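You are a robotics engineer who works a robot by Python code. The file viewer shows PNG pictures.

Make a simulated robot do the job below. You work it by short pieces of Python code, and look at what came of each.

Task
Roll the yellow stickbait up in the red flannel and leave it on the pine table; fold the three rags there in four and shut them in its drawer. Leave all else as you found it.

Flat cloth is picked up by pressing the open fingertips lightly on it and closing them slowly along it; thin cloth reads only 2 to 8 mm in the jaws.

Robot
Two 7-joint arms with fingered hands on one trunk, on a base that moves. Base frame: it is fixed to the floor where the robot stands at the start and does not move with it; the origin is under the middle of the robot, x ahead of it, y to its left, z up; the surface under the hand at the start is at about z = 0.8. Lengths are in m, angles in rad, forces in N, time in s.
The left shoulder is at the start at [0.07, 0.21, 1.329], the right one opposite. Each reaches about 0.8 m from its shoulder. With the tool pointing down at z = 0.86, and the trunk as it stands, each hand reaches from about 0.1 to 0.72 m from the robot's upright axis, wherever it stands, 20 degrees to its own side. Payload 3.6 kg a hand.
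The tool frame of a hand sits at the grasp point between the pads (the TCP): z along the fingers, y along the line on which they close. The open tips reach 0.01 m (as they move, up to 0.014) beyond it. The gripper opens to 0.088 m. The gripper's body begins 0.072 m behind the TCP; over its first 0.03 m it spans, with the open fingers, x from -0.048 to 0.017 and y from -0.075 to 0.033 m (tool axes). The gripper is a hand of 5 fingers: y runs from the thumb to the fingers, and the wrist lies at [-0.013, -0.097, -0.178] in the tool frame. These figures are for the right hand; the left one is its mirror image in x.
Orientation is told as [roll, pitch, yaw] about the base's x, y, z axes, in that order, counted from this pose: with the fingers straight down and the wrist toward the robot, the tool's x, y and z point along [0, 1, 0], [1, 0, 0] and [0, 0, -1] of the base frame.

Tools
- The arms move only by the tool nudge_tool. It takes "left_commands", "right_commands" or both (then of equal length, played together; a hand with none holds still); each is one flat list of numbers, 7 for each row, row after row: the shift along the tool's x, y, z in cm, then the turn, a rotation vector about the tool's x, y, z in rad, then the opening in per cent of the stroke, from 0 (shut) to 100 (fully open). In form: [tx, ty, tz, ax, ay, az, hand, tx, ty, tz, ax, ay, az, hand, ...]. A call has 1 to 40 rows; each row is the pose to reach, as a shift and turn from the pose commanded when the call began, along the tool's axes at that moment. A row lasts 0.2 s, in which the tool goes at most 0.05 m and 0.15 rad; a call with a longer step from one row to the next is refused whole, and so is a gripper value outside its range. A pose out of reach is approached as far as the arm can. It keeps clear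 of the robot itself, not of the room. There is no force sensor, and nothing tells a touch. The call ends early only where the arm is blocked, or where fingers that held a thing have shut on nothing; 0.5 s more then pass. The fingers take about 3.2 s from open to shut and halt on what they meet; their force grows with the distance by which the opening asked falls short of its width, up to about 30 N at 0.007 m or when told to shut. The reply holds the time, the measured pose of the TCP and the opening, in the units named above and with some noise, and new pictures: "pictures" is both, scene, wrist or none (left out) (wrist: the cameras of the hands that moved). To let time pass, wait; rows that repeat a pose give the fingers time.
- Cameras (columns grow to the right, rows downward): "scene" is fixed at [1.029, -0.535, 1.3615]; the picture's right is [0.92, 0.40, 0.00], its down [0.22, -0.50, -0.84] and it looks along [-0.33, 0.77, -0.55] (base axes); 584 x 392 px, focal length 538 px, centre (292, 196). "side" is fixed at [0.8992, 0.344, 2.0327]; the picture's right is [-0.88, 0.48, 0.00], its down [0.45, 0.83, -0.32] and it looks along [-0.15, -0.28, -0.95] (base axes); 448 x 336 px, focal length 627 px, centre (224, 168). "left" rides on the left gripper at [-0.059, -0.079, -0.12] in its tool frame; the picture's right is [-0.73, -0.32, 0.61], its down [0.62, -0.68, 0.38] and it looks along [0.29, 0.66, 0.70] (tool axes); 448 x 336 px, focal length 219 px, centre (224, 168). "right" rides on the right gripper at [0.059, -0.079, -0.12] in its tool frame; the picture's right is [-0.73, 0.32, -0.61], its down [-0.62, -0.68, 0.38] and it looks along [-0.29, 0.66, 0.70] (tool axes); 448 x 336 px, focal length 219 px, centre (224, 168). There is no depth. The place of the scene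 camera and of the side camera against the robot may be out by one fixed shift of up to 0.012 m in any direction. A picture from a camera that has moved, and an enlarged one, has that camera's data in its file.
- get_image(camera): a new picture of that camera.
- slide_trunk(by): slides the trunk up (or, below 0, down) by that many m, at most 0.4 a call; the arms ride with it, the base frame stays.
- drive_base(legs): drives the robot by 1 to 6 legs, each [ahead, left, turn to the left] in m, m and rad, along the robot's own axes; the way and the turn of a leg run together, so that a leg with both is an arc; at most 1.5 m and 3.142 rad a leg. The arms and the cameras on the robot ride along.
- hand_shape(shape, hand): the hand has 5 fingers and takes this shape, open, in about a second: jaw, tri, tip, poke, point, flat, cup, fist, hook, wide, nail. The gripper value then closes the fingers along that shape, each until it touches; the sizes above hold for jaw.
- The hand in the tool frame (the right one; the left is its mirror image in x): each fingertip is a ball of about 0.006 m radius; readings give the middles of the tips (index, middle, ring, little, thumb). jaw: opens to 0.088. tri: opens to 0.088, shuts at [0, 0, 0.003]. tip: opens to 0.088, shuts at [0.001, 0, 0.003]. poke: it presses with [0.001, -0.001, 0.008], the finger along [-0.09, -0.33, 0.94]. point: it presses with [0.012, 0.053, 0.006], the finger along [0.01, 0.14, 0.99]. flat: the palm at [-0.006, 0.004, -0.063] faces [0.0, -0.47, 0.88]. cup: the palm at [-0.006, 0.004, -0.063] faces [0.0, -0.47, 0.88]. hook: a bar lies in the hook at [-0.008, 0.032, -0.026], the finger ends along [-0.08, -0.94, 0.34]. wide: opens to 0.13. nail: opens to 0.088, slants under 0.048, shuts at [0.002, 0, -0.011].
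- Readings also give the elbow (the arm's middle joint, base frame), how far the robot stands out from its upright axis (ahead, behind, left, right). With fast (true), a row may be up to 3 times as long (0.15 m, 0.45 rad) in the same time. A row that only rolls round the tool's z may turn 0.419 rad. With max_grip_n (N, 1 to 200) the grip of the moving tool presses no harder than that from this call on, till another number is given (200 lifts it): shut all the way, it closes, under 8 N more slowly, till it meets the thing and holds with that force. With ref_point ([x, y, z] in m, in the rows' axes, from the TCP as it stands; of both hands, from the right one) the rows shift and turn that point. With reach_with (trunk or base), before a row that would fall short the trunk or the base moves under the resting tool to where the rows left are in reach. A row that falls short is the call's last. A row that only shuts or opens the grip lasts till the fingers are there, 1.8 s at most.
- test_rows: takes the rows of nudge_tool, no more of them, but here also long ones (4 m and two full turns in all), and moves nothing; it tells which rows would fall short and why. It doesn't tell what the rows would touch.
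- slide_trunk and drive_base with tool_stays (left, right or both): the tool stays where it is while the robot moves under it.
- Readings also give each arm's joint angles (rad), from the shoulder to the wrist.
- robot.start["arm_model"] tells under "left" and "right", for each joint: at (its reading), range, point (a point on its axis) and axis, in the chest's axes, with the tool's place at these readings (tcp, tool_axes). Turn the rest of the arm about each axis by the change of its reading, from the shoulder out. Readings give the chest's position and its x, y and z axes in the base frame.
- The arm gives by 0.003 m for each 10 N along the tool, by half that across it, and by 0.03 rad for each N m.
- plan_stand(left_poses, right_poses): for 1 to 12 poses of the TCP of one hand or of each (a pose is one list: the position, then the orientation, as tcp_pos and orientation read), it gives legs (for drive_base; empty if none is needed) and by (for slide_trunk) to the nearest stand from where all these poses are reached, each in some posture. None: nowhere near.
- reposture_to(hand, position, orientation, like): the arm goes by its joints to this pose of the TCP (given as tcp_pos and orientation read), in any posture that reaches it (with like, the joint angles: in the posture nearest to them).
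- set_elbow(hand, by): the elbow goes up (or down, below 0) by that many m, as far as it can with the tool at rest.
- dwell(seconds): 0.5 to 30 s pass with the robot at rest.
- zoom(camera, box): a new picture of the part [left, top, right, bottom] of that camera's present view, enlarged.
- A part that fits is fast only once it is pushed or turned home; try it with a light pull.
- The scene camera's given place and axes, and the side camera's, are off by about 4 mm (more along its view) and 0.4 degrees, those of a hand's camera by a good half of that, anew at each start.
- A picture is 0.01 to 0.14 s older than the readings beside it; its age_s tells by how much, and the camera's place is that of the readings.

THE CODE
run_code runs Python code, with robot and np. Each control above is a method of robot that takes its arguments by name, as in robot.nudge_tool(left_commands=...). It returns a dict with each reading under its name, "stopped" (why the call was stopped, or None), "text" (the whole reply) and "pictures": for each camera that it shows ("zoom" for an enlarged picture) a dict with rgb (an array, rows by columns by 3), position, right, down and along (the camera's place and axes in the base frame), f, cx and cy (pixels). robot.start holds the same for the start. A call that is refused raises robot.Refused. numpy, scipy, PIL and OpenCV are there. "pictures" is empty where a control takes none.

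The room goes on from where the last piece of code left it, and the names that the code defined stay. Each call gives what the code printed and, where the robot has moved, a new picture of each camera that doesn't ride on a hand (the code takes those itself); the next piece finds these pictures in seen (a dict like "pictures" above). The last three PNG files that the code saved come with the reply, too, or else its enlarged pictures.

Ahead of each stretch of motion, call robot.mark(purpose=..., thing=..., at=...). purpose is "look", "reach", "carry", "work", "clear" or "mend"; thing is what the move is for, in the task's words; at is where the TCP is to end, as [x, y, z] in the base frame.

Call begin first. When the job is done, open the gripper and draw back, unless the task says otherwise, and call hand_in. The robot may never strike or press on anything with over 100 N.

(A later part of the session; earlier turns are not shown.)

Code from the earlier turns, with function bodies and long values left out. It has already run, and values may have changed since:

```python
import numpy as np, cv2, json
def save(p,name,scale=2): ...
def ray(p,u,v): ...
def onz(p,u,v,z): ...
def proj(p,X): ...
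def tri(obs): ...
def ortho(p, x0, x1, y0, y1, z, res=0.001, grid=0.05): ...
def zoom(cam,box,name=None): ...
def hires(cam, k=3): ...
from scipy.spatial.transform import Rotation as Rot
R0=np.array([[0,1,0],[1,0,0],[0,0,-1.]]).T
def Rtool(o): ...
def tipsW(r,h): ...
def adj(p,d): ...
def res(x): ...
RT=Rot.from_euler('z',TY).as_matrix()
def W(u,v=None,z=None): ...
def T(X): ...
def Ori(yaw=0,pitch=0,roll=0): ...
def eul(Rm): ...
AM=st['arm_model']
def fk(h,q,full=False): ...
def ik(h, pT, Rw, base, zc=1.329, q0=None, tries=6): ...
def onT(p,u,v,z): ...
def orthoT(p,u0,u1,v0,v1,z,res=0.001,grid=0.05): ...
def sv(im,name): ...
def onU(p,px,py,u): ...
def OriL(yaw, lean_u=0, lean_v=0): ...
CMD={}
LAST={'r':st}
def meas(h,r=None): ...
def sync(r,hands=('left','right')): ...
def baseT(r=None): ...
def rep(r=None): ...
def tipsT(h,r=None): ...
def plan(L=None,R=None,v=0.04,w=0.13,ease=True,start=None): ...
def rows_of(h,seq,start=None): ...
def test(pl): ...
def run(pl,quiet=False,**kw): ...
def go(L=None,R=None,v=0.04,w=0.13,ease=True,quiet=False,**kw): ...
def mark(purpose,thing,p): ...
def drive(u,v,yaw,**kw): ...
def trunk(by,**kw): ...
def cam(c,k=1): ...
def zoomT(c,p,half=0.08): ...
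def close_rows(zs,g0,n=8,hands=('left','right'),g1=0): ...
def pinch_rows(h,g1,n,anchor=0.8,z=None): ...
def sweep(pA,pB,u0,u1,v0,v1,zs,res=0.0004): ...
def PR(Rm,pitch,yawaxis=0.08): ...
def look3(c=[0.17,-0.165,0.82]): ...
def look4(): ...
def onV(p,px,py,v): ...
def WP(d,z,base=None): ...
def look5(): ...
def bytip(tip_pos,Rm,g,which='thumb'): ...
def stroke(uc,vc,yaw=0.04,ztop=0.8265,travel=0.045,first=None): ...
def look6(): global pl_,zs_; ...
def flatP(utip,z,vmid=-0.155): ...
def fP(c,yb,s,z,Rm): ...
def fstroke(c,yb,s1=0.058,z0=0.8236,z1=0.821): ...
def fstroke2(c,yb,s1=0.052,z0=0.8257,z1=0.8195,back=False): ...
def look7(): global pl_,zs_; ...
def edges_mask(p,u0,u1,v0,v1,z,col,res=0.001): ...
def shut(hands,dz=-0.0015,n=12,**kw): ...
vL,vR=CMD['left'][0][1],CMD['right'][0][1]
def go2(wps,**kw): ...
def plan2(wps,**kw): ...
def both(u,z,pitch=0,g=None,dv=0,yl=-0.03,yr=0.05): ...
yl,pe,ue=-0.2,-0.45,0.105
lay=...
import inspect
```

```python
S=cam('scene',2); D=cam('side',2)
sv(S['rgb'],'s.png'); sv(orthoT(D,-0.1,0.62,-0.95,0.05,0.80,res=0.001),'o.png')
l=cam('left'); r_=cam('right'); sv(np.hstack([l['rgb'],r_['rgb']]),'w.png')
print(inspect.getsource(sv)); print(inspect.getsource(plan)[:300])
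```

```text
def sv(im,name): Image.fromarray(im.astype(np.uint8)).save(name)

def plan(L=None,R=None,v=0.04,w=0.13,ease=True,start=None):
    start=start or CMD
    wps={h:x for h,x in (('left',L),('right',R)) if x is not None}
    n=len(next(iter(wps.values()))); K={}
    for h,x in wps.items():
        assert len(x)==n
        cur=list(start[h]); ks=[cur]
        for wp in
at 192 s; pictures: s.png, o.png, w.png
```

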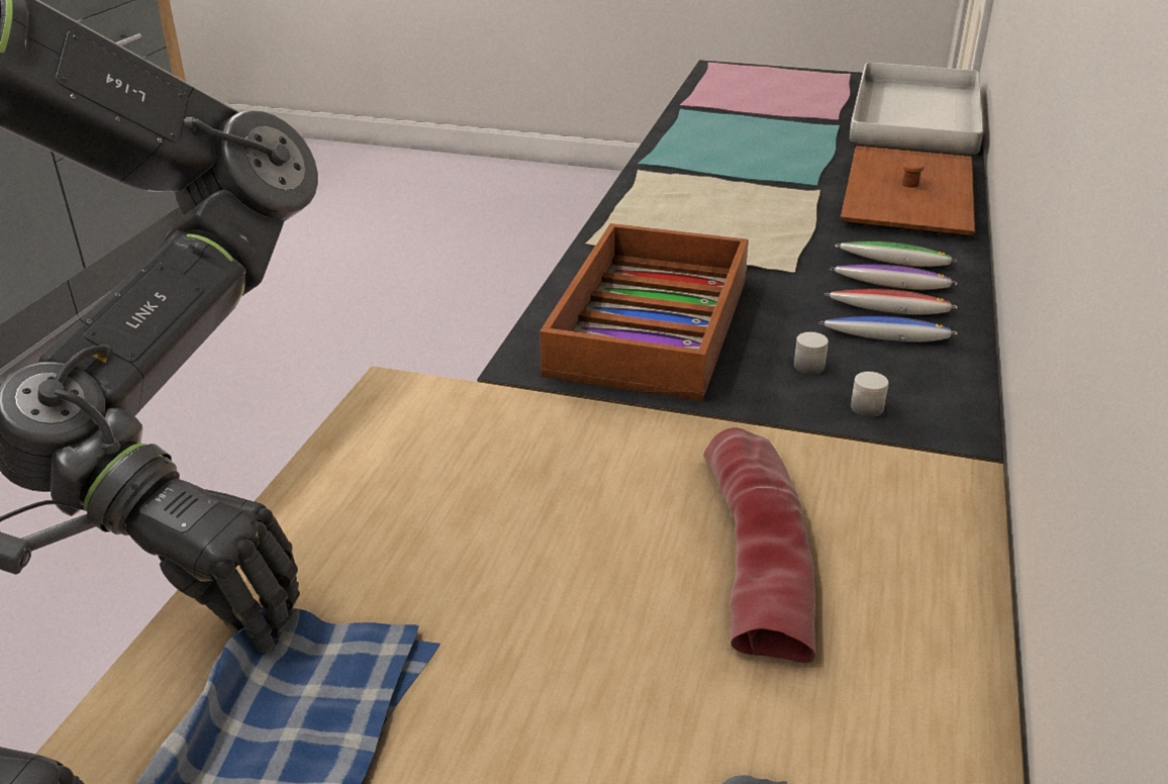

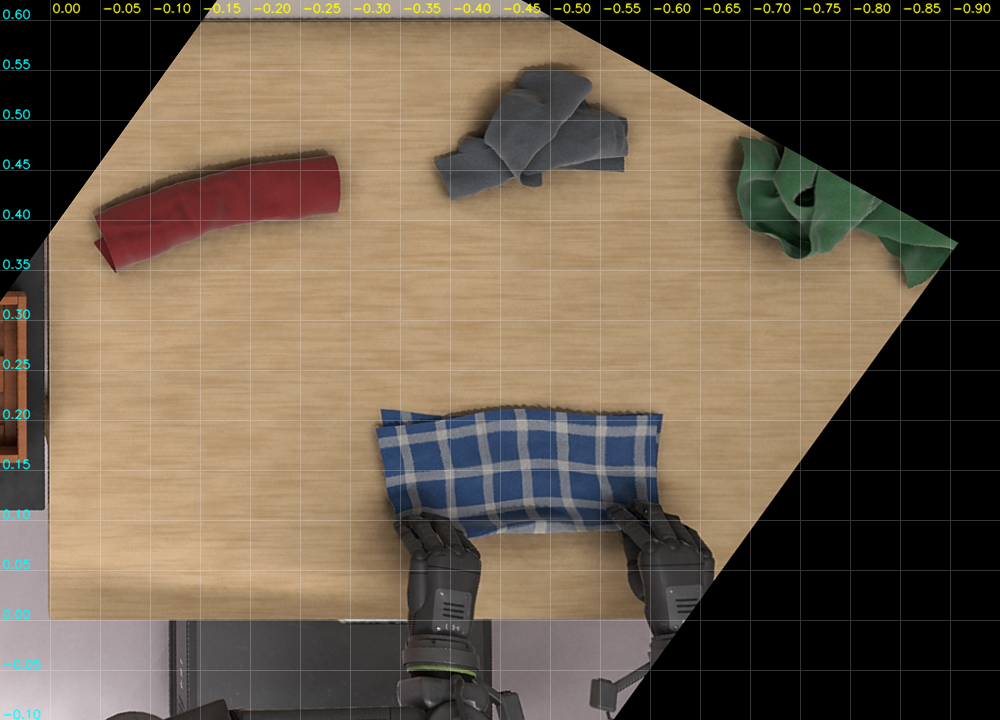

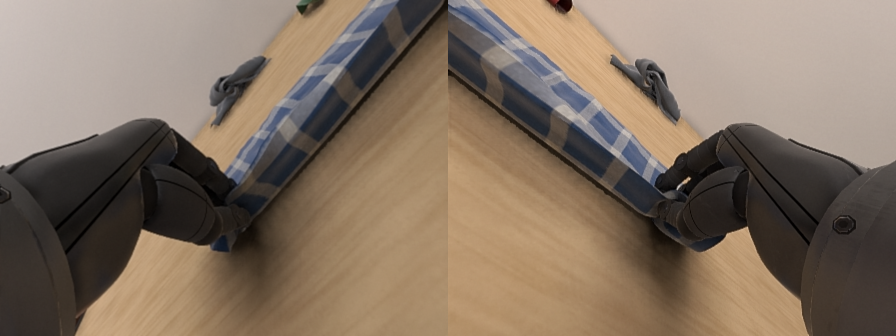

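```python
print(AM['left']['range'])
for base in [(-0.297,-0.45,0),(-0.36,-0.45,0),(-0.36,-0.58,0),(-0.42,-0.55,0),(-0.5,-0.5,0)]:
  for zc in (1.2,1.33):
    for pit in (-0.5,-0.9):
        o=[ik('left',[u,-0.375,0.729],Ori(0,pit),base,zc,tries=3) for u in (-0.026,-0.25)]
        print(base,zc,pit,[(a[0],a[2]) for a in o],o[0][1],o[1][1])
print(LAST['r']['text'])
```

```text
[[-1.15192, 2.96706], [-0.40143, 2.56563], [-2.56563, 2.56563], [0.03491, 2.51327], [-2.86234, 2.86234], [-1.41372, 1.41372], [-3.00197, 3.00197]]
(-0.297, -0.45, 0) 1.2 -0.5 [(np.float64(0.0), 0.2), (np.float64(0.0), 0.17)] [-0.23  0.57 -1.21  1.95 -1.22 -1.21  1.66] [-0.88  0.47 -1.07  1.75 -1.94 -1.24  2.03]
(-0.297, -0.45, 0) 1.2 -0.9 [(np.float64(0.0), 0.23), (np.float64(0.0), 0.03)] [-0.4   0.41 -1.02  1.63 -1.91 -1.18  2.09] [-1.01  0.13 -0.62  1.33 -2.71 -1.38  2.58]
(-0.297, -0.45, 0) 1.33 -0.5 [(np.float64(0.0), 0.31), (np.float64(0.0), 0.17)] [-0.14  0.37 -1.26  1.32 -1.39 -1.1   2.1 ] [-0.66  0.22 -1.01  1.08 -2.03 -1.25  2.42]
(-0.297, -0.45, 0) 1.33 -0.9 [(np.float64(0.0), 0.09), (np.float64(3.27), 0.03)] [-0.22  0.07 -0.92  0.72 -2.19 -1.32  2.63] [-0.75 -0.16 -0.14  0.76  0.    1.38 -0.21]
(-0.36, -0.45, 0) 1.2 -0.5 [(np.float64(0.0), 0.32), (np.float64(0.0), 0.18)] [-0.16  0.52 -1.09  1.91 -1.09 -1.1   1.57] [-0.7   0.53 -1.14  1.86 -1.72 -1.23  1.89]
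(-0.36, -0.45, 0) 1.2 -0.9 [(np.float64(0.0), 0.29), (np.float64(0.0), 0.07)] [-0.24  0.41 -1.03  1.6  -1.77 -1.12  2.05] [-0.8   0.31 -0.89  1.48 -2.36 -1.34  2.33]
(-0.36, -0.45, 0) 1.33 -0.5 [(np.float64(0.0), 0.35), (np.float64(0.0), 0.23)] [ 0.03  0.36 -1.31  1.28 -1.24 -1.06  2.08] [-0.54  0.29 -1.08  1.22 -1.85 -1.18  2.3 ]
(-0.36, -0.45, 0) 1.33 -0.9 [(np.float64(0.0), 0.16), (np.float64(1.54), 0.03)] [-0.08  0.06 -0.98  0.68 -2.08 -1.26  2.62] [-0.63 -0.17 -0.12  0.71  0.    1.38 -0.21]
(-0.36, -0.58, 0) 1.2 -0.5 [(np.float64(0.0), 0.33), (np.float64(0.0), 0.2)] [-0.05  0.95 -1.2   2.   -1.04 -1.08  1.92] [-0.83  0.87 -0.97  1.94 -1.71 -1.21  2.17]
(-0.36, -0.58, 0) 1.2 -0.9 [(np.float64(0.0), 0.32), (np.float64(0.0), 0.06)] [-0.33  0.72 -0.9   1.69 -1.76 -1.09  2.3 ] [-0.91  0.57 -0.7   1.56 -2.3  -1.35  2.56]
(-0.36, -0.58, 0) 1.33 -0.5 [(np.float64(0.0), 0.41), (np.float64(0.0), 0.23)] [ 0.04  0.67 -1.35  1.37 -1.27 -1.01  2.31] [-0.55  0.59 -1.07  1.31 -1.8  -1.19  2.49]
(-0.36, -0.58, 0) 1.33 -0.9 [(np.float64(0.0), 0.15), (np.float64(0.98), 0.03)] [-0.08  0.37 -1.07  0.83 -1.94 -1.26  2.75] [-0.65  0.01  0.01  0.77 -0.    1.38  0.01]
(-0.42, -0.55, 0) 1.2 -0.5 [(np.float64(0.0), 0.51), (np.float64(0.0), 0.24)] [-0.1   0.75 -0.93  1.91 -0.93 -0.9   1.67] [-0.63  0.83 -1.04  2.01 -1.53 -1.17  1.99]
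(-0.42, -0.55, 0) 1.2 -0.9 [(np.float64(0.0), 0.37), (np.float64(0.0), 0.16)] [-0.13  0.64 -0.98  1.62 -1.64 -1.04  2.2 ] [-0.76  0.57 -0.78  1.65 -2.18 -1.25  2.41]
(-0.42, -0.55, 0) 1.33 -0.5 [(np.float64(0.0), 0.47), (np.float64(0.0), 0.26)] [ 0.18  0.57 -1.37  1.27 -1.16 -0.94  2.24] [-0.39  0.59 -1.17  1.38 -1.62 -1.15  2.35]
(-0.42, -0.55, 0) 1.33 -0.9 [(np.float64(0.0), 0.24), (np.float64(0.0), 0.03)] [ 0.03  0.26 -1.03  0.72 -1.97 -1.17  2.75] [-0.5   0.16 -0.53  0.77 -2.59 -1.38  2.9 ]
(-0.5, -0.5, 0) 1.2 -0.5 [(np.float64(0.0), 0.36), (np.float64(0.0), 0.26)] [ 0.41  0.65 -1.36  1.71 -0.7  -1.06  1.76] [-0.36  0.71 -1.12  2.01 -1.29 -1.15  1.76]
(-0.5, -0.5, 0) 1.2 -0.9 [(np.float64(0.0), 0.38), (np.float64(0.0), 0.22)] [ 0.15  0.5  -1.14  1.45 -1.46 -1.04  2.13] [-0.49  0.53 -0.96  1.68 -1.95 -1.19  2.19]
(-0.5, -0.5, 0) 1.33 -0.5 [(np.float64(0.0), 0.59), (np.float64(0.0), 0.3)] [ 0.32  0.36 -1.32  1.03 -1.1  -0.82  2.18] [-0.18  0.5  -1.26  1.39 -1.42 -1.11  2.19]
(-0.5, -0.5, 0) 1.33 -0.9 [(np.float64(0.42), 0.1), (np.float64(0.0), 0.09)] [ 0.34 -0.02 -1.51  0.19 -1.55 -1.19  2.91] [-0.29  0.18 -0.88  0.82 -2.22 -1.32  2.68]
time: 191.7
left_tcp_pos: [0.6249, -0.1376, 0.8212]
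left_orientation: [0.099, -0.436, -0.094]
left_grip_width: 0.0
left_shape: jaw
left_fingertips: [[-0.0058, 0.0042, 0.0032], [0.0087, -0.0012, 0.0027], [0.0237, -0.0015, 0.0003], [0.0356, 0.0001, -0.0099], [-0.0011, -0.0068, 0.0034]]
left_joint angles: [0.735, 0.724, -1.742, 2.203, -0.478, -1.419, 1.564]
left_elbow: [0.419, 0.154, 1.01]
right_tcp_pos: [0.6545, -0.3251, 0.8211]
right_orientation: [-0.03, -0.45, 0.187]
right_grip_width: 0.0003
right_shape: jaw
right_fingertips: [[0.0091, 0.0045, 0.0022], [-0.0095, 0.0081, 0.003], [-0.0227, 0.0002, -0.0001], [-0.0356, 0.0029, -0.0095], [-0.0008, 0.0012, 0.0003]]
right_joint angles: [0.595, 0.813, -1.593, 2.22, -0.527, -1.414, 1.623]
right_elbow: [0.492, -0.648, 1.006]
left joints allow a turn about the tool's z of: [1.745, -1.047]
right joints allow a turn about the tool's z of: [0.0, -1.92]
trunk travel left (down, up): [-0.735, 0.205]
robot x, y, heading: [0.2397, -0.2644, 0.131]
stands out: [0.43, 0.27, 0.46, 0.48]
chest position: [0.2417, -0.2651, 1.1982]
chest axes: [[0.9912, 0.1322, -0.0016], [-0.1322, 0.9912, 0.0001], [0.0016, 0.0001, 1.0]]
at 192 s; pictures: none, as the robot has not moved
```

```python
print(vL,vR,CMD['left'][0],CMD['right'][0])
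def bb(u,z,p,g): return ([u-0.003,-0.3735,z],OriL(-0.2,p),g),([u+0.003,-0.563,z],OriL(0.05,p),g)
wps=[bb(0.093,0.822,-0.45,16),bb(0.078,0.825,-0.42,28),bb(0.064,0.835,-0.35,36),bb(0.06,0.875,-0.15,50)]
pl=plan2(wps,v=0.015); test(pl)
```

```text
-0.3765883506605036 -0.5602032286499194 [ 0.102  -0.3736  0.822 ] [ 0.108  -0.5632  0.822 ]
10 rows: every row is in reach
left fingertips at the last pose, as now bent (base frame): [[0.585, -0.149, 0.871], [0.581, -0.135, 0.872], [0.581, -0.12, 0.875], [0.582, -0.107, 0.885], [0.575, -0.144, 0.87]]
right fingertips at the last pose, as now bent (base frame): [[0.614, -0.321, 0.872], [0.62, -0.34, 0.873], [0.614, -0.354, 0.875], [0.617, -0.367, 0.885], [0.611, -0.332, 0.875]]
at 192 s; pictures: scene, side
```

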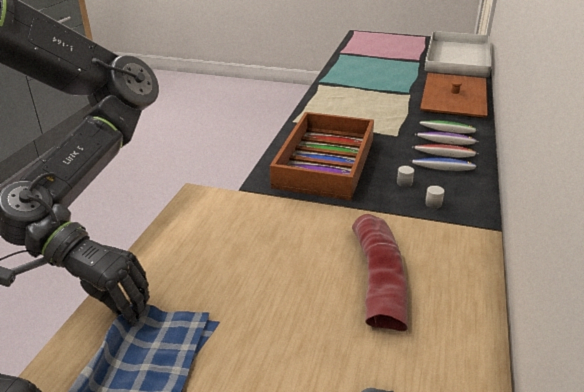

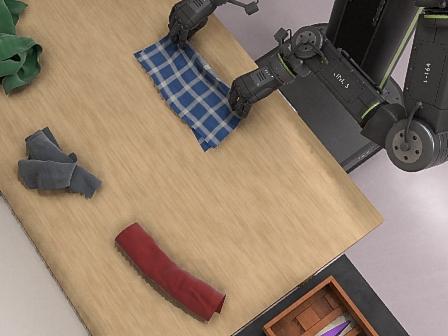

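```python
mark('clear','blue rag',[0.06,-0.47,0.875])
run(pl)
S=cam('scene',2); D=cam('side',2)
sv(S['rgb'],'s.png'); sv(orthoT(D,-0.1,0.35,-0.75,-0.2,0.80,res=0.0006),'o.png')
l=cam('left'); r_=cam('right'); sv(np.hstack([l['rgb'],r_['rgb']]),'w.png')
```

```text
t 194.3 stopped None base [-0.2972 -0.4501  0.005 ] chest z 1.1984
  left [ 0.0565 -0.3728  0.8748] rpy [ 0.026 -0.148 -0.206] w 0.0426 err mm [-0.5  0.7 -0.2] ang 0.006 q [-0.27  0.14 -0.52  2.47 -0.26 -1.41  0.25]
  right [ 0.0614 -0.5628  0.8742] rpy [-0.007 -0.148  0.05 ] w 0.0413 err mm [-1.6  0.2 -0.8] ang 0.002 q [-0.31  0.15 -0.43  2.5  -0.29 -1.41  0.34]
at 194 s; pictures: scene, side, s.png, o.png, w.png
```

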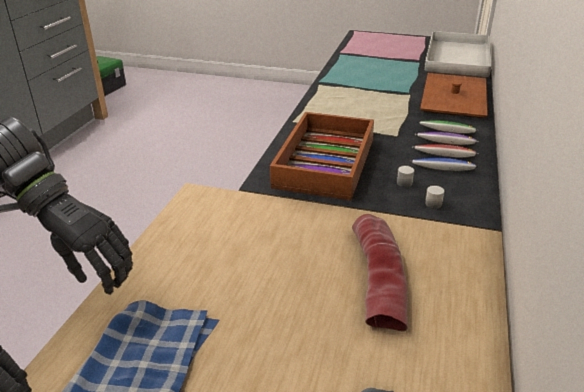

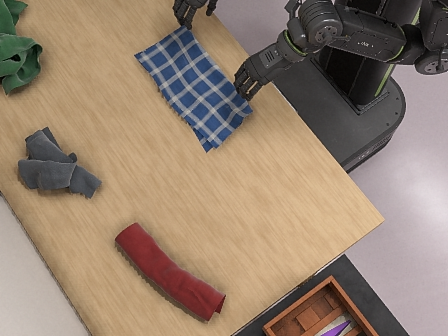

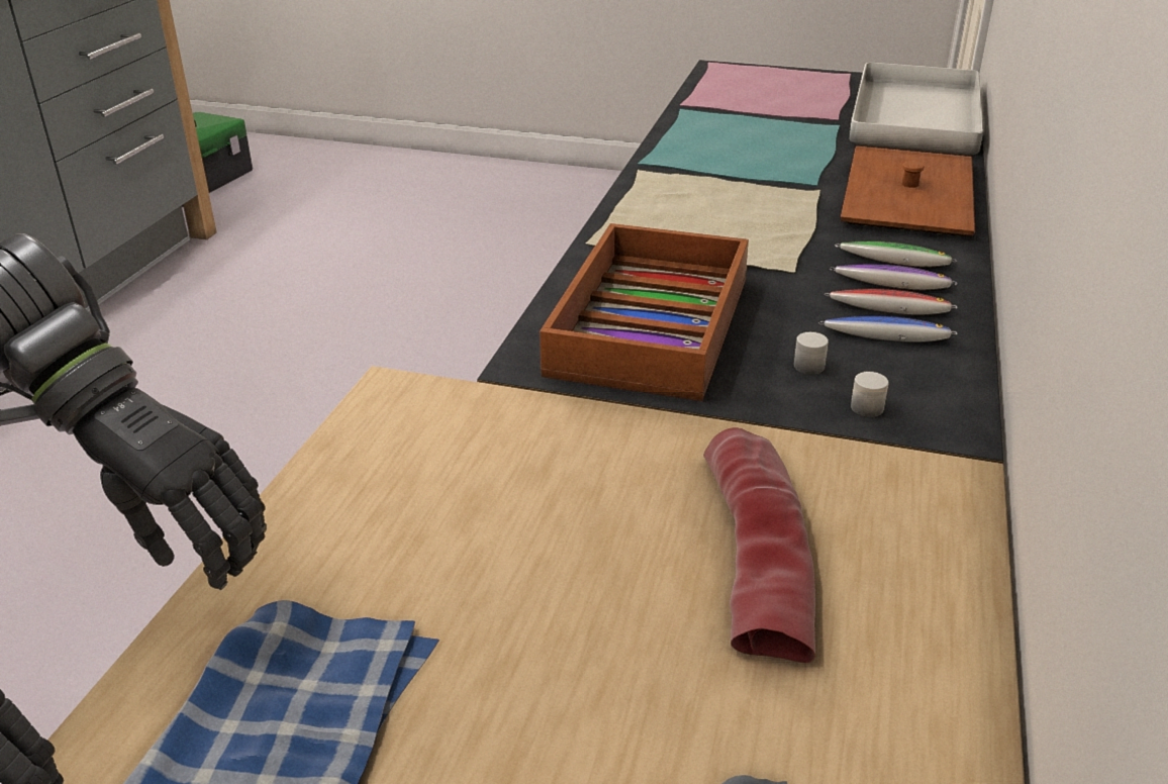

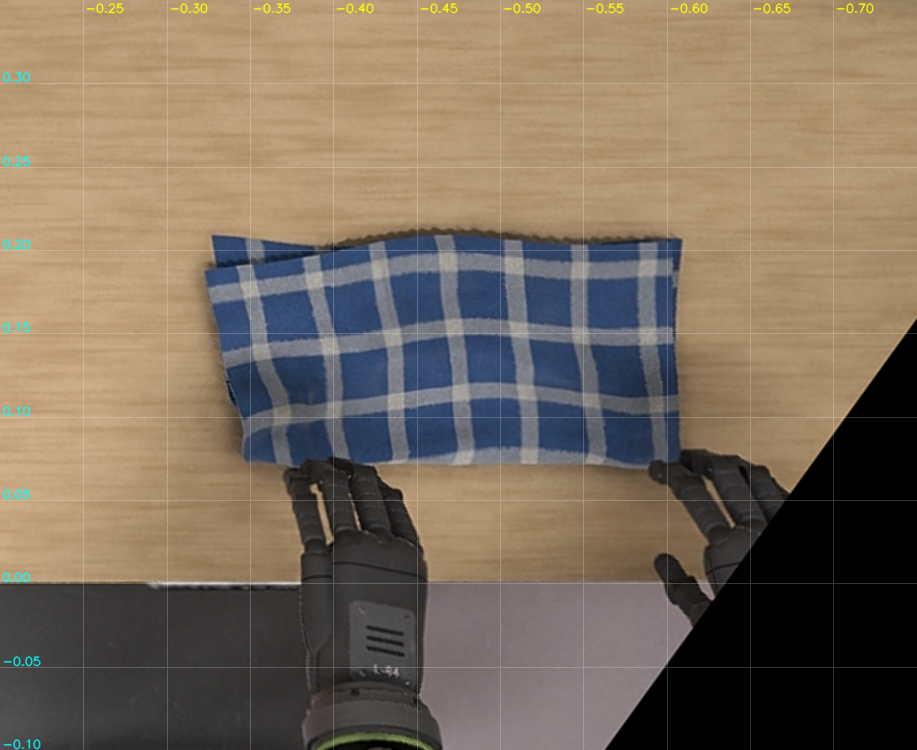

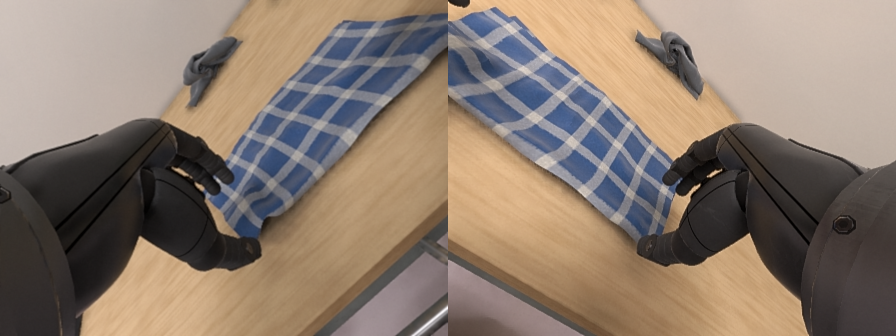

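```python
l=cam('left',2); r_=cam('right',2)
def over(p,pts,col=(255,0,0),rad=3):
    im=p['rgb'].astype(np.uint8).copy()
    for q in pts:
        uv=proj(p,W(np.array(q,float))); 
        if np.all(np.abs(uv)<1e4): cv2.circle(im,(int(round(uv[0]-0.5)),int(round(uv[1]-0.5))),rad,col,1)
    return im
pts=[[-0.026,v,0.729] for v in np.arange(-0.436,-0.31,0.01)]+[[0,v,0.799] for v in np.arange(-0.7,-0.2,0.01)]+[[0.01,v,0.77] for v in np.arange(-0.66,-0.2,0.02)]
sv(np.hstack([over(l,pts),over(r_,pts)]),'w.png')
```

```text
at 194 s; pictures: w.png
```

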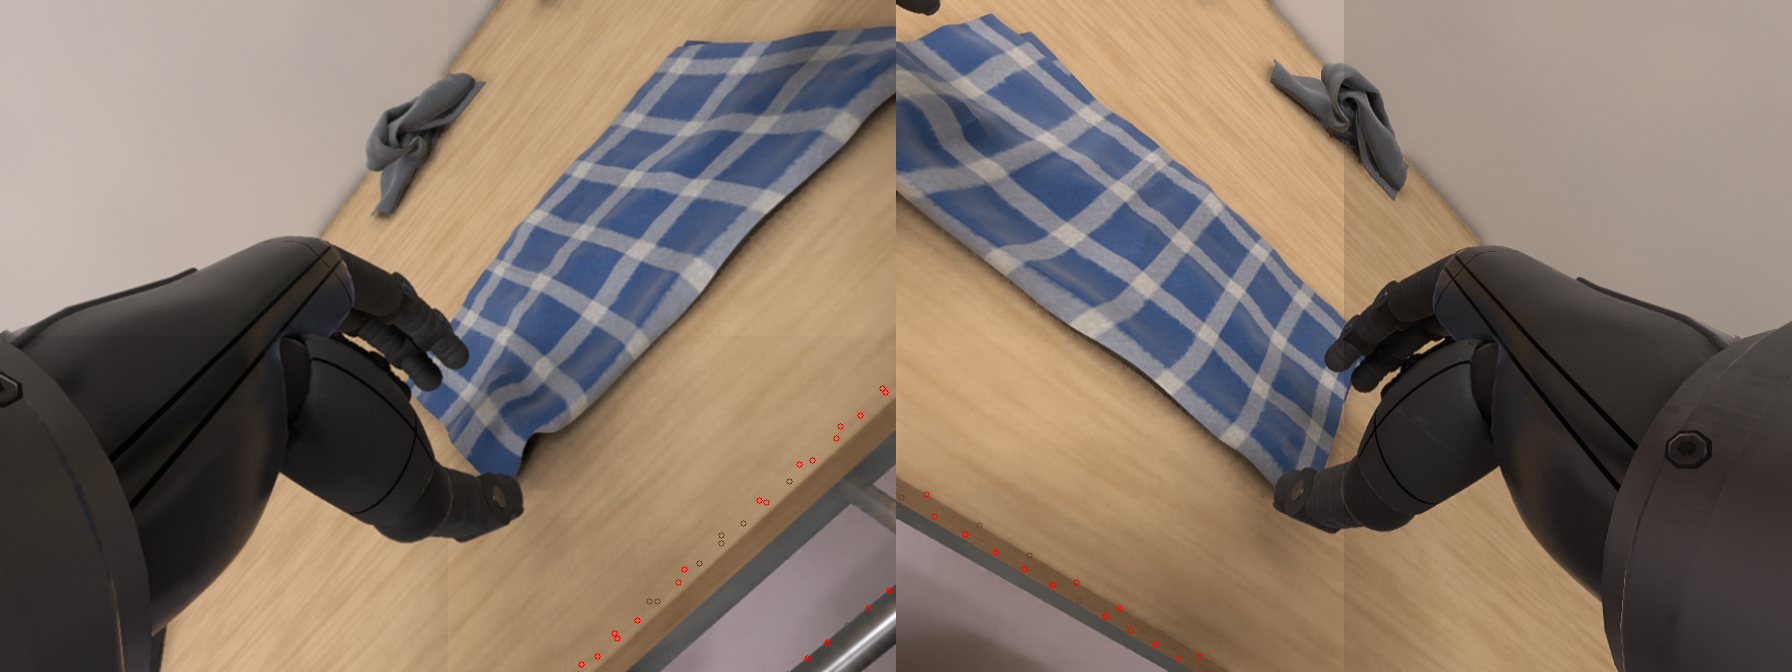

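```python
def OriY(yaw,pitch=0,roll=0):
    # pitch about the hand's own lateral axis (after yaw)
    return RT@Rot.from_euler('z',yaw).as_matrix()@Rot.from_euler('y',pitch).as_matrix()@Rot.from_euler('x',roll).as_matrix()@R0
print(np.abs(OriY(0.5,0.3)-Ori(0.5,0.3)).max())
for base in [(-0.34,-0.57,0),(-0.34,-0.5,0)]:
  for zc in (1.2,1.3):
    print(base,zc)
    for h,y in (('left',-np.pi/2),('right',np.pi/2)):
        s=1 if h=='left' else -1
        for nm,p,R_ in [('pinch',[0.135,-0.467,0.81],OriY(y,0)),('lift',[0.1,-0.467,0.97],OriY(y,0)),
                        ('a0',[-0.11,-0.14 if h=='left' else -0.61,0.86],OriY(y,0)),('a1',[-0.11,-0.26 if h=='left' else -0.49,0.72],OriY(y,0.45)),
                        ('b0',[-0.11,-0.32 if h=='left' else -0.43,0.86],OriY(y,0)),('b1',[-0.11,-0.44 if h=='left' else -0.31,0.72],OriY(y,0.45))]:
            print('  ',h,nm,ik(h,p,R_,base,zc,tries=4))
```

```text
1.1102230246251565e-16
(-0.34, -0.57, 0) 1.2
   left pinch (np.float64(0.0), array([ 1.09,  0.73, -1.57,  1.55,  1.77, -0.81, -0.99]), 0.6, array([-0.05, -0.18,  1.09]))
   left lift (np.float64(0.0), array([ 1.43,  0.91, -1.57,  1.95,  1.84, -0.96, -0.67]), 0.45, array([-0.06, -0.14,  1.17]))
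   left a0 (np.float64(0.0), array([ 0.88,  1.85, -1.62,  1.9 ,  2.33, -0.97, -2.03]), 0.45, array([-0.31, -0.06,  1.24]))
   left a1 (np.float64(0.0), array([ 0.4 ,  1.34, -1.4 ,  2.12,  0.87, -0.77, -0.62]), 0.4, array([-0.23, -0.07,  1.11]))
   left b0 (np.float64(0.0), array([ 0.32,  1.68, -1.11,  2.39,  1.75, -0.57, -1.2 ]), 0.12, array([-0.26, -0.05,  1.21]))
   left b1 (np.float64(0.0), array([ 0.77,  0.81, -1.82,  2.16,  0.61, -1.08,  0.01]), 0.33, array([-0.11, -0.16,  1.03]))
   right pinch (np.float64(0.0), array([ 1.11,  0.19, -1.59,  1.28,  1.52, -0.78, -0.61]), 0.59, array([ 0.01, -0.81,  1.06]))
   right lift (np.float64(0.0), array([ 1.47,  0.3 , -1.61,  1.69,  1.61, -0.88, -0.24]), 0.54, array([ 0.03, -0.84,  1.17]))
   right a0 (np.float64(0.13), array([ 0.47,  0.84, -1.22,  2.48,  0.83, -1.12, -0.16]), 0.03, array([-0.16, -0.99,  1.  ]))
   right a1 (np.float64(0.0), array([ 0.91,  0.06, -1.94,  1.74,  0.77, -1.17,  0.33]), 0.24, array([-0.03, -0.77,  1.  ]))
   right b0 (np.float64(0.0), array([ 1.05,  0.17, -1.77,  2.11,  0.71, -1.02,  0.49]), 0.4, array([-0.  , -0.8 ,  1.04]))
   right b1 (np.float64(2.4), array([ 0.54, -0.37, -1.57,  1.13,  0.55, -1.23, -0.03]), 0.03, array([-0.13, -0.64,  0.96]))
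(-0.34, -0.57, 0) 1.3
   left pinch (np.float64(0.0), array([ 0.97,  0.58, -1.65,  1.24,  1.92, -0.69, -1.28]), 0.72, array([-0.05, -0.22,  1.14]))
   left lift (np.float64(0.0), array([ 1.16,  0.86, -1.54,  1.83,  1.68, -0.86, -0.78]), 0.55, array([-0.06, -0.15,  1.21]))
   left a0 (np.float64(0.0), array([ 0.29,  1.6 , -1.29,  1.66,  2.49, -0.78, -2.27]), 0.37, array([-0.26, -0.05,  1.28]))
   left a1 (np.float64(0.0), array([ 0.3 ,  1.1 , -1.41,  1.74,  0.83, -0.63, -0.71]), 0.77, array([-0.22, -0.1 ,  1.14]))
   left b0 (np.float64(0.0), array([ 0.29,  1.43, -1.26,  2.13,  1.63, -0.49, -1.29]), 0.39, array([-0.24, -0.06,  1.24]))
   left b1 (np.float64(0.0), array([ 0.4 ,  0.7 , -1.54,  1.78,  0.52, -0.95, -0.26]), 0.46, array([-0.17, -0.19,  1.07]))
   right pinch (np.float64(0.0), array([ 0.92,  0.04, -1.57,  0.9 ,  1.62, -0.69, -0.96]), 0.45, array([-0.02, -0.77,  1.12]))
   right lift (np.float64(0.0), array([ 1.2 ,  0.28, -1.58,  1.57,  1.41, -0.84, -0.34]), 0.57, array([ 0.01, -0.84,  1.19]))
   right a0 (np.float64(0.0), array([ 0.53,  0.83, -1.52,  2.21,  0.69, -0.79, -0.18]), 0.31, array([-0.15, -0.99,  1.1 ]))
   right a1 (np.float64(0.0), array([ 0.55,  0.06, -1.74,  1.36,  0.56, -1.06,  0.01]), 0.35, array([-0.11, -0.77,  1.04]))
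   right b0 (np.float64(0.0), array([ 0.67,  0.22, -1.67,  1.87,  0.56, -0.94,  0.15]), 0.48, array([-0.08, -0.82,  1.06]))
   right b1 (np.float64(4.38), array([ 0.41, -0.37, -1.57,  0.86,  0.45, -0.92, -0.14]), 0.03, array([-0.16, -0.64,  1.05]))
(-0.34, -0.5, 0) 1.2
   left pinch (np.float64(0.0), array([ 1.03,  0.56, -1.48,  1.52,  1.59, -0.85, -0.81]), 0.56, array([-0.03, -0.15,  1.06]))
   left lift (np.float64(0.0), array([ 1.45,  0.72, -1.59,  1.91,  1.73, -0.91, -0.48]), 0.5, array([-0.02, -0.11,  1.17]))
   left a0 (np.float64(0.0), array([ 0.78,  1.83, -1.55,  2.13,  2.2 , -0.79, -1.81]), 0.39, array([-0.3 ,  0.01,  1.24]))
   left a1 (np.float64(0.0), array([ 0.48,  1.17, -1.49,  2.18,  0.71, -0.93, -0.39]), 0.34, array([-0.2 , -0.02,  1.07]))
   left b0 (np.float64(0.25), array([-0.18,  1.36, -0.52,  2.48,  1.32, -0.82, -0.76]), 0.03, array([-0.26,  0.01,  1.12]))
   left b1 (np.float64(0.0), array([ 0.92,  0.53, -1.98,  2.07,  0.64, -1.1 ,  0.25]), 0.31, array([-0.05, -0.16,  1.02]))
   right pinch (np.float64(0.0), array([ 1.12,  0.39, -1.6 ,  1.43,  1.58, -0.77, -0.69]), 0.64, array([-0.  , -0.8 ,  1.07]))
   right lift (np.float64(0.0), array([ 1.46,  0.52, -1.61,  1.83,  1.66, -0.89, -0.33]), 0.53, array([ 0.01, -0.84,  1.17]))
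   right a0 (np.float64(0.98), array([ 0.  ,  0.97, -0.66,  2.48,  1.08, -1.15, -0.57]), 0.03, array([-0.24, -0.95,  1.01]))
   right a1 (np.float64(0.0), array([ 0.93,  0.28, -1.98,  1.93,  0.7 , -1.14,  0.33]), 0.27, array([-0.03, -0.77,  1.01]))
   right b0 (np.float64(0.0), array([ 1.07,  0.41, -1.8 ,  2.3 ,  0.68, -0.98,  0.45]), 0.22, array([-0.02, -0.81,  1.05]))
   right b1 (np.float64(0.0), array([ 0.8 , -0.27, -1.84,  1.31,  0.82, -1.19,  0.2 ]), 0.13, array([-0.07, -0.6 ,  0.99]))
(-0.34, -0.5, 0) 1.3
   left pinch (np.float64(0.0), array([ 0.94,  0.43, -1.59,  1.2 ,  1.74, -0.69, -1.1 ]), 0.72, array([-0.03, -0.19,  1.13]))
   left lift (np.float64(0.0), array([ 1.17,  0.68, -1.55,  1.8 ,  1.55, -0.85, -0.58]), 0.57, array([-0.03, -0.12,  1.2 ]))
   left a0 (np.float64(0.0), array([ 0.12,  1.58, -1.12,  1.88,  2.28, -0.61, -2.01]), 0.58, array([-0.25,  0.02,  1.28]))
   left a1 (np.float64(0.0), array([ 0.39,  0.97, -1.52,  1.8 ,  0.65, -0.74, -0.45]), 0.67, array([-0.19, -0.05,  1.12]))
   left b0 (np.float64(0.0), array([ 0.36,  1.27, -1.33,  2.21,  1.19, -0.55, -0.8 ]), 0.3, array([-0.22, -0.01,  1.19]))
   left b1 (np.float64(0.0), array([ 0.5 ,  0.5 , -1.67,  1.7 ,  0.51, -1.01, -0.1 ]), 0.4, array([-0.13, -0.17,  1.05]))
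   right pinch (np.float64(0.0), array([ 0.94,  0.26, -1.61,  1.1 ,  1.67, -0.68, -0.99]), 0.66, array([-0.02, -0.76,  1.12]))
   right lift (np.float64(0.0), array([ 1.18,  0.49, -1.56,  1.71,  1.46, -0.85, -0.43]), 0.57, array([-0.  , -0.83,  1.19]))
   right a0 (np.float64(0.0), array([ 0.48,  1.06, -1.46,  2.24,  0.87, -0.66, -0.42]), 0.27, array([-0.18, -0.96,  1.15]))
   right a1 (np.float64(0.0), array([ 0.56,  0.28, -1.75,  1.56,  0.54, -1.04,  0.  ]), 0.37, array([-0.11, -0.77,  1.04]))
   right b0 (np.float64(0.0), array([ 0.62,  0.45, -1.62,  2.04,  0.57, -0.92,  0.06]), 0.47, array([-0.1 , -0.82,  1.06]))
   right b1 (np.float64(0.0), array([ 0.45, -0.35, -1.62,  0.84,  0.54, -1.02, -0.16]), 0.05, array([-0.15, -0.58,  1.05]))
at 194 s; pictures: none, as the robot has not moved
```

```python
mark('reach','drawer handle',[-0.057,-0.385,0.767])
trunk(0.08,tool_stays='both')
drive(-0.35,-0.59,0.005,tool_stays='left')
Rh=Ori(0,-0.65); zt=RT.T@Rh[:,2]
bar=np.array([-0.028,-0.385,0.729]); pg=bar+0.012*zt
print(pg,pg-0.06*zt)
pl=plan(L=[([-0.03,-0.38,0.865],Ori(-0.1,-0.3),45),([-0.072,-0.385,0.815],Ori(0,-0.55),40),(pg-0.06*zt,Rh,36)],v=0.04)
test(pl)
pl2=plan(L=[([-0.03,-0.38,0.865],Ori(-0.1,-0.3),45),([-0.072,-0.385,0.815],Ori(0,-0.55),40),(pg-0.06*zt,Rh,36),(pg,Rh,36),(pg+[-0.23,0,0],Rh,36)],v=0.04)
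test(pl2)
```

```text
t 196.1 stopped None base [-0.2972 -0.4501  0.005 ] chest z 1.2787
  left [ 0.0564 -0.3731  0.8748] rpy [ 0.028 -0.15  -0.205] w 0.0426 err mm [0. 0. 0.] ang 0.0 q [-0.36  0.19 -0.5   2.25 -0.29 -1.1   0.34]
  right [ 0.0618 -0.5627  0.8737] rpy [-0.009 -0.15   0.05 ] w 0.0413 err mm [0. 0. 0.] ang 0.0 q [-0.4   0.19 -0.41  2.27 -0.33 -1.1   0.44]
t 199.6 stopped None base [-0.349 -0.593  0.007] chest z 1.2786
  left [ 0.0556 -0.3741  0.8746] rpy [ 0.028 -0.15  -0.205] w 0.0426 err mm [0. 0. 0.] ang 0.0 q [-0.3   0.53 -0.19  2.18  0.22 -0.97  0.28]
  right [ 0.0091 -0.7033  0.8744] rpy [-0.009 -0.15   0.05 ] w 0.0413 err mm [0. 0. 0.] ang 0.0 q [-0.4   0.19 -0.41  2.27 -0.33 -1.1   0.44]
[-0.0207 -0.385   0.7194] [-0.057  -0.385   0.7672]
7 rows: every row is in reach
left fingertips at the last pose, as now bent (base frame): [[0.495, -0.171, 0.781], [0.494, -0.157, 0.781], [0.49, -0.144, 0.784], [0.484, -0.131, 0.793], [0.451, -0.172, 0.747]]
19 rows: every row is in reach
left fingertips at the last pose, as now bent (base frame): [[0.303, -0.195, 0.733], [0.301, -0.182, 0.733], [0.298, -0.168, 0.736], [0.292, -0.156, 0.745], [0.258, -0.196, 0.7]]
at 200 s; pictures: scene, side
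```

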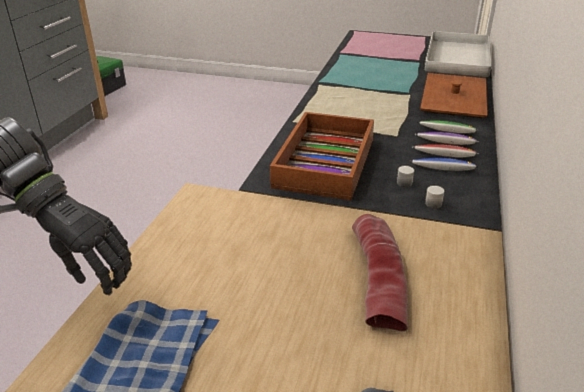

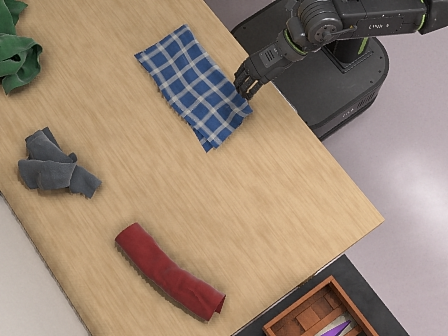

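```python
l0=cam('left',2)
run(pl)
l=cam('left',2); r_=cam('right',2)
pts=[[-0.028,v,0.729] for v in np.arange(-0.436,-0.31,0.01)]+[[0,v,0.799] for v in np.arange(-0.7,-0.2,0.01)]+[[0.01,v,0.69] for v in np.arange(-0.66,-0.2,0.02)]
sv(np.hstack([over(l,pts),over(r_,pts)]),'w.png'); print(tipsT('left'))
```

```text
t 202.1 stopped None base [-0.349  -0.5928  0.007 ] chest z 1.2787
  left [-0.0564 -0.3849  0.7671] rpy [ 0.003 -0.646 -0.004] w 0.032 err mm [ 0.6  0.1 -0.1] ang 0.005 q [-0.75 -0.03  0.05  1.74 -0.22  0.3   0.2 ]
  right [ 0.009  -0.7029  0.8745] rpy [-0.009 -0.15   0.05 ] w 0.0413 err mm [-0.   0.4  0.1] ang 0.0 q [-0.4   0.19 -0.41  2.27 -0.33 -1.1   0.44]
[[-0.0382 -0.3901  0.778 ]
 [-0.0376 -0.3754  0.7784]
 [-0.0372 -0.3618  0.7811]
 [-0.0427 -0.3503  0.7893]
 [-0.0723 -0.3851  0.7528]]
at 202 s; pictures: scene, side, w.png
```

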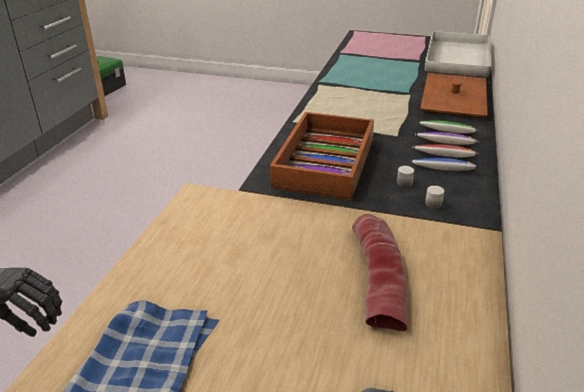

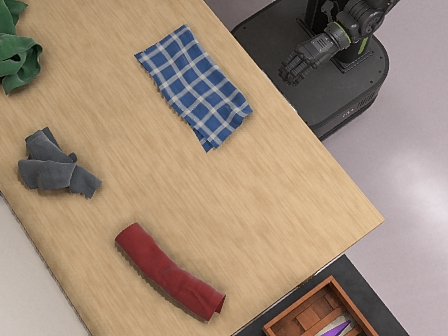

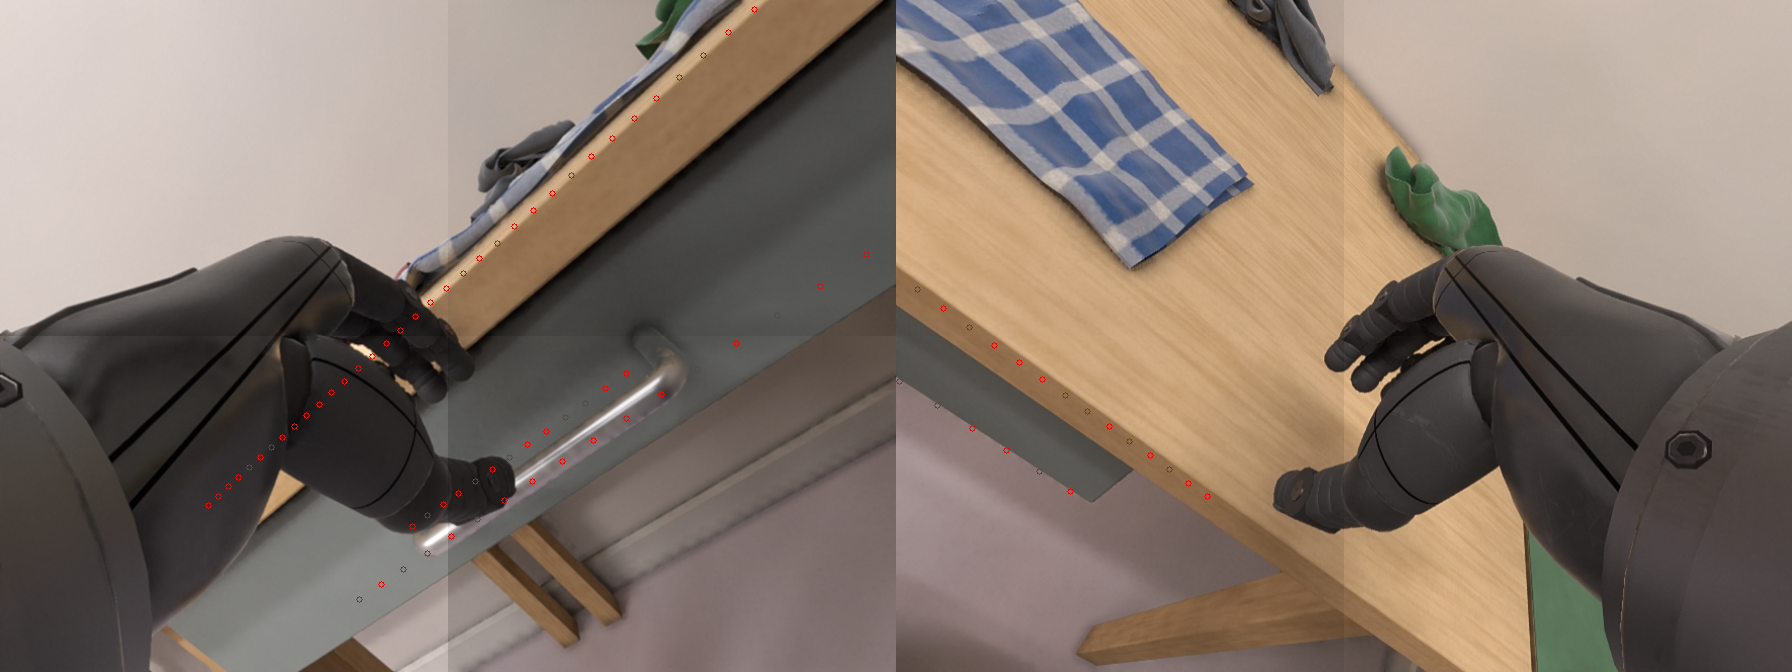

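```python
def rayT(p,u,v):
    d=np.array(p['along'])+np.array(p['right'])*(u-p['cx'])/p['f']+np.array(p['down'])*(v-p['cy'])/p['f']
    return T(np.array(p['position'])),RT.T@d/np.linalg.norm(d)
def x2(a,b):
    (o1,d1),(o2,d2)=a,b; A=np.array([[d1[0],-d2[0]],[d1[2],-d2[2]]]); t=np.linalg.solve(A,(o2-o1)[[0,2]]); return o1+t[0]*d1,o2+t[1]*d2
print(x2(rayT(l0,858,642),rayT(l,590,437)))
print('edge top',x2(rayT(l0,750,540),rayT(l,600,148)))
sv(np.hstack([cv2.resize(l0['rgb'][372:672,596:896],None,fx=3,fy=3),cv2.resize(l['rgb'][290:590,420:720],None,fx=3,fy=3)]),'w.png')
```

```text
(array([-0.0307, -0.4049,  0.7171]), array([-0.0307, -0.4086,  0.7171]))
edge top (array([-0.0056, -0.4087,  0.7999]), array([-0.0056, -0.4831,  0.7999]))
at 202 s; pictures: w.png
```

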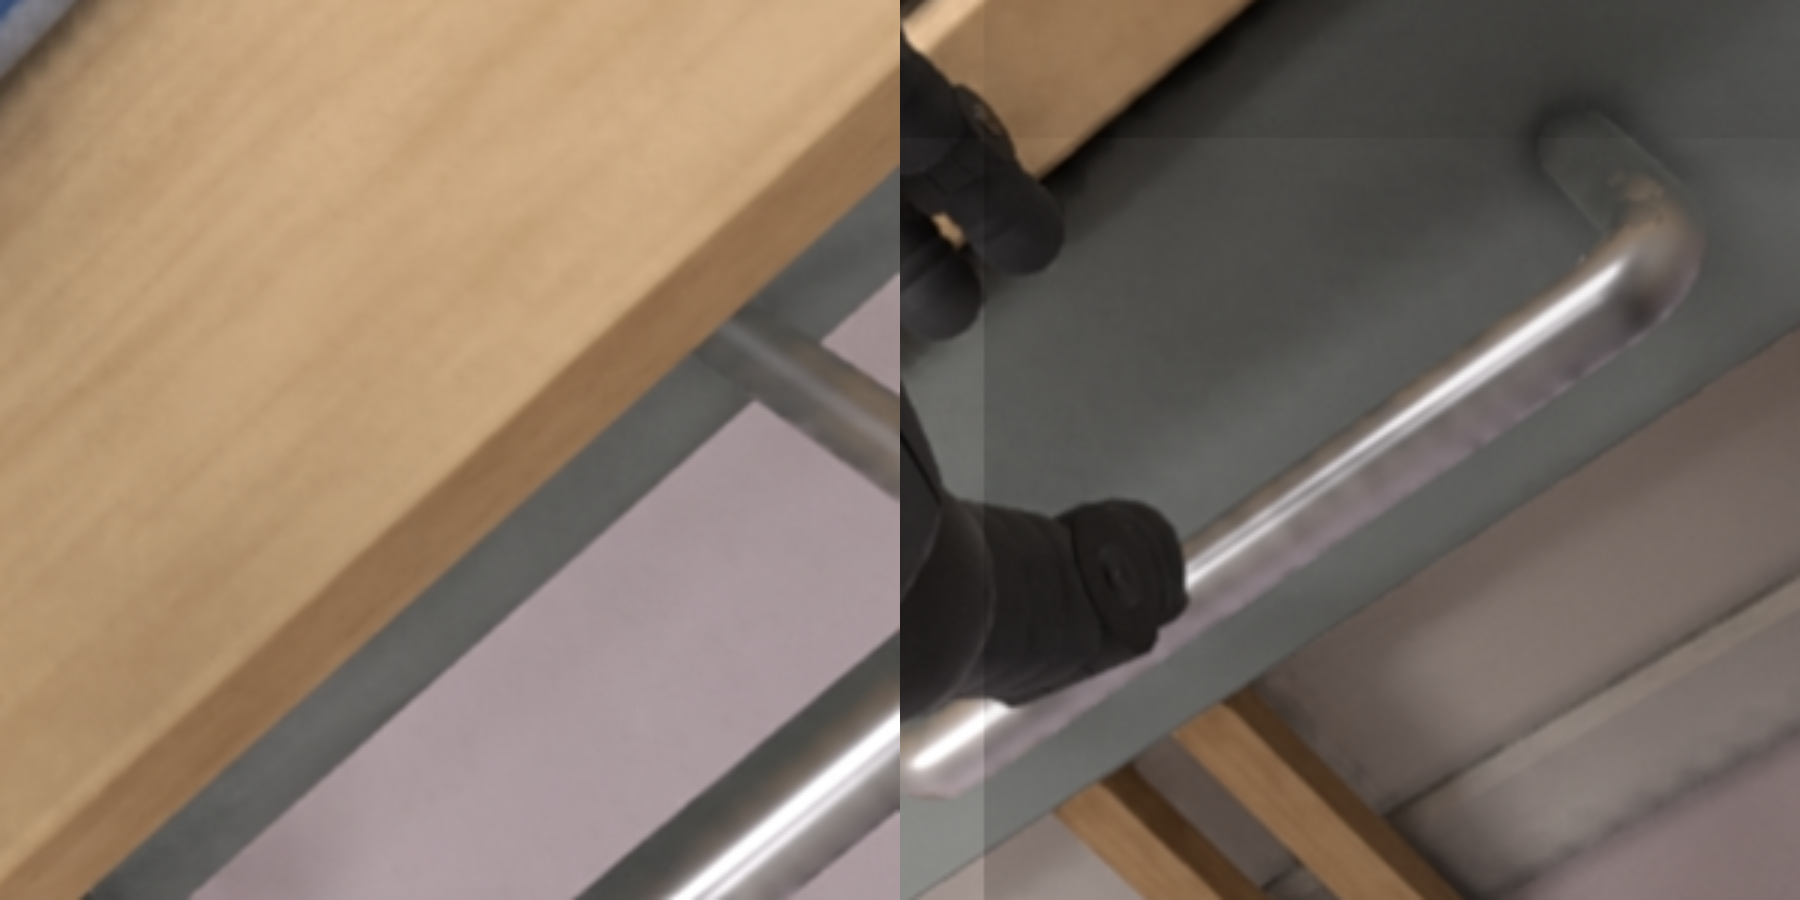

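```python
print('post base',onT(l,648,342,0.717),'bar right',onT(l,668,376,0.717),'bar left',onT(l,430,545,0.717))
uf=onT(l,648,342,0.717)[0]
print('front bottom',onU(l,700,415,uf),'top edge lower',onU(l,600,228,-0.0056))
print('right corner',onU(r_,1092-896,502,uf+0.003))
bar=np.array([-0.0305,-0.387,0.7175]); pg=bar+0.011*zt; print(pg)
tt=np.array(LAST['r']['left_fingertips']); print(pg+(RT.T@Rh@tt.T).T)
```

```text
post base [ 0.0083 -0.451   0.717 ] bar right [-0.0259 -0.4472  0.717 ] bar left [-0.0294 -0.3163  0.717 ]
front bottom [ 0.0083 -0.4474  0.6705] top edge lower [-0.0056 -0.4649  0.7759]
right corner [ 0.0113 -0.6729  0.6914]
[-0.0238 -0.387   0.7087]
[[-0.0057 -0.3922  0.7197]
 [-0.0051 -0.3775  0.7201]
 [-0.0047 -0.3639  0.7228]
 [-0.0103 -0.3524  0.731 ]
 [-0.0397 -0.3873  0.6944]]
at 202 s; pictures: none, as the robot has not moved
```

```python
mark('reach','drawer handle',pg)
go(L=[(pg-0.03*zt,Rh,32),(pg,Rh,30)],v=0.02)
run({'left':[[pg,Rh,0]]},max_grip_n=30)
print(LAST['r']['left_fingertips'])
l=cam('left',2); sv(l['rgb'],'w.png')
```

```text
t 203.5 stopped None base [-0.349  -0.5928  0.007 ] chest z 1.2785
  left [-0.0226 -0.3868  0.7085] rpy [ 0.004 -0.651 -0.002] w 0.0277 err mm [ 1.3  0.2 -0.2] ang 0.003 q [-0.54 -0.01  0.03  1.41 -0.1   0.42  0.09]
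  right [ 0.0093 -0.7028  0.8745] rpy [-0.009 -0.15   0.05 ] w 0.0413 err mm [0.2 0.5 0.1] ang 0.0 q [-0.4   0.19 -0.41  2.27 -0.33 -1.1   0.44]
t 205.4 stopped None base [-0.3489 -0.5929  0.007 ] chest z 1.2784
  left [-0.0205 -0.3866  0.707 ] rpy [ 0.002 -0.648 -0.004] w 0.0 err mm [ 3.3  0.4 -1.7] ang 0.004 q [-0.53 -0.01  0.03  1.41 -0.1   0.42  0.09]
  right [ 0.0102 -0.7026  0.874 ] rpy [-0.009 -0.15   0.05 ] w 0.0413 err mm [ 1.1  0.7 -0.4] ang 0.0 q [-0.4   0.19 -0.41  2.27 -0.33 -1.1   0.44]
[[-0.0054, 0.005, 0.0042], [0.0085, -0.0021, 0.0021], [0.0233, 0.0019, -0.0013], [0.0365, 0.0114, -0.0113], [-0.0011, -0.0021, 0.0012]]
at 205 s; pictures: scene, side, w.png
```

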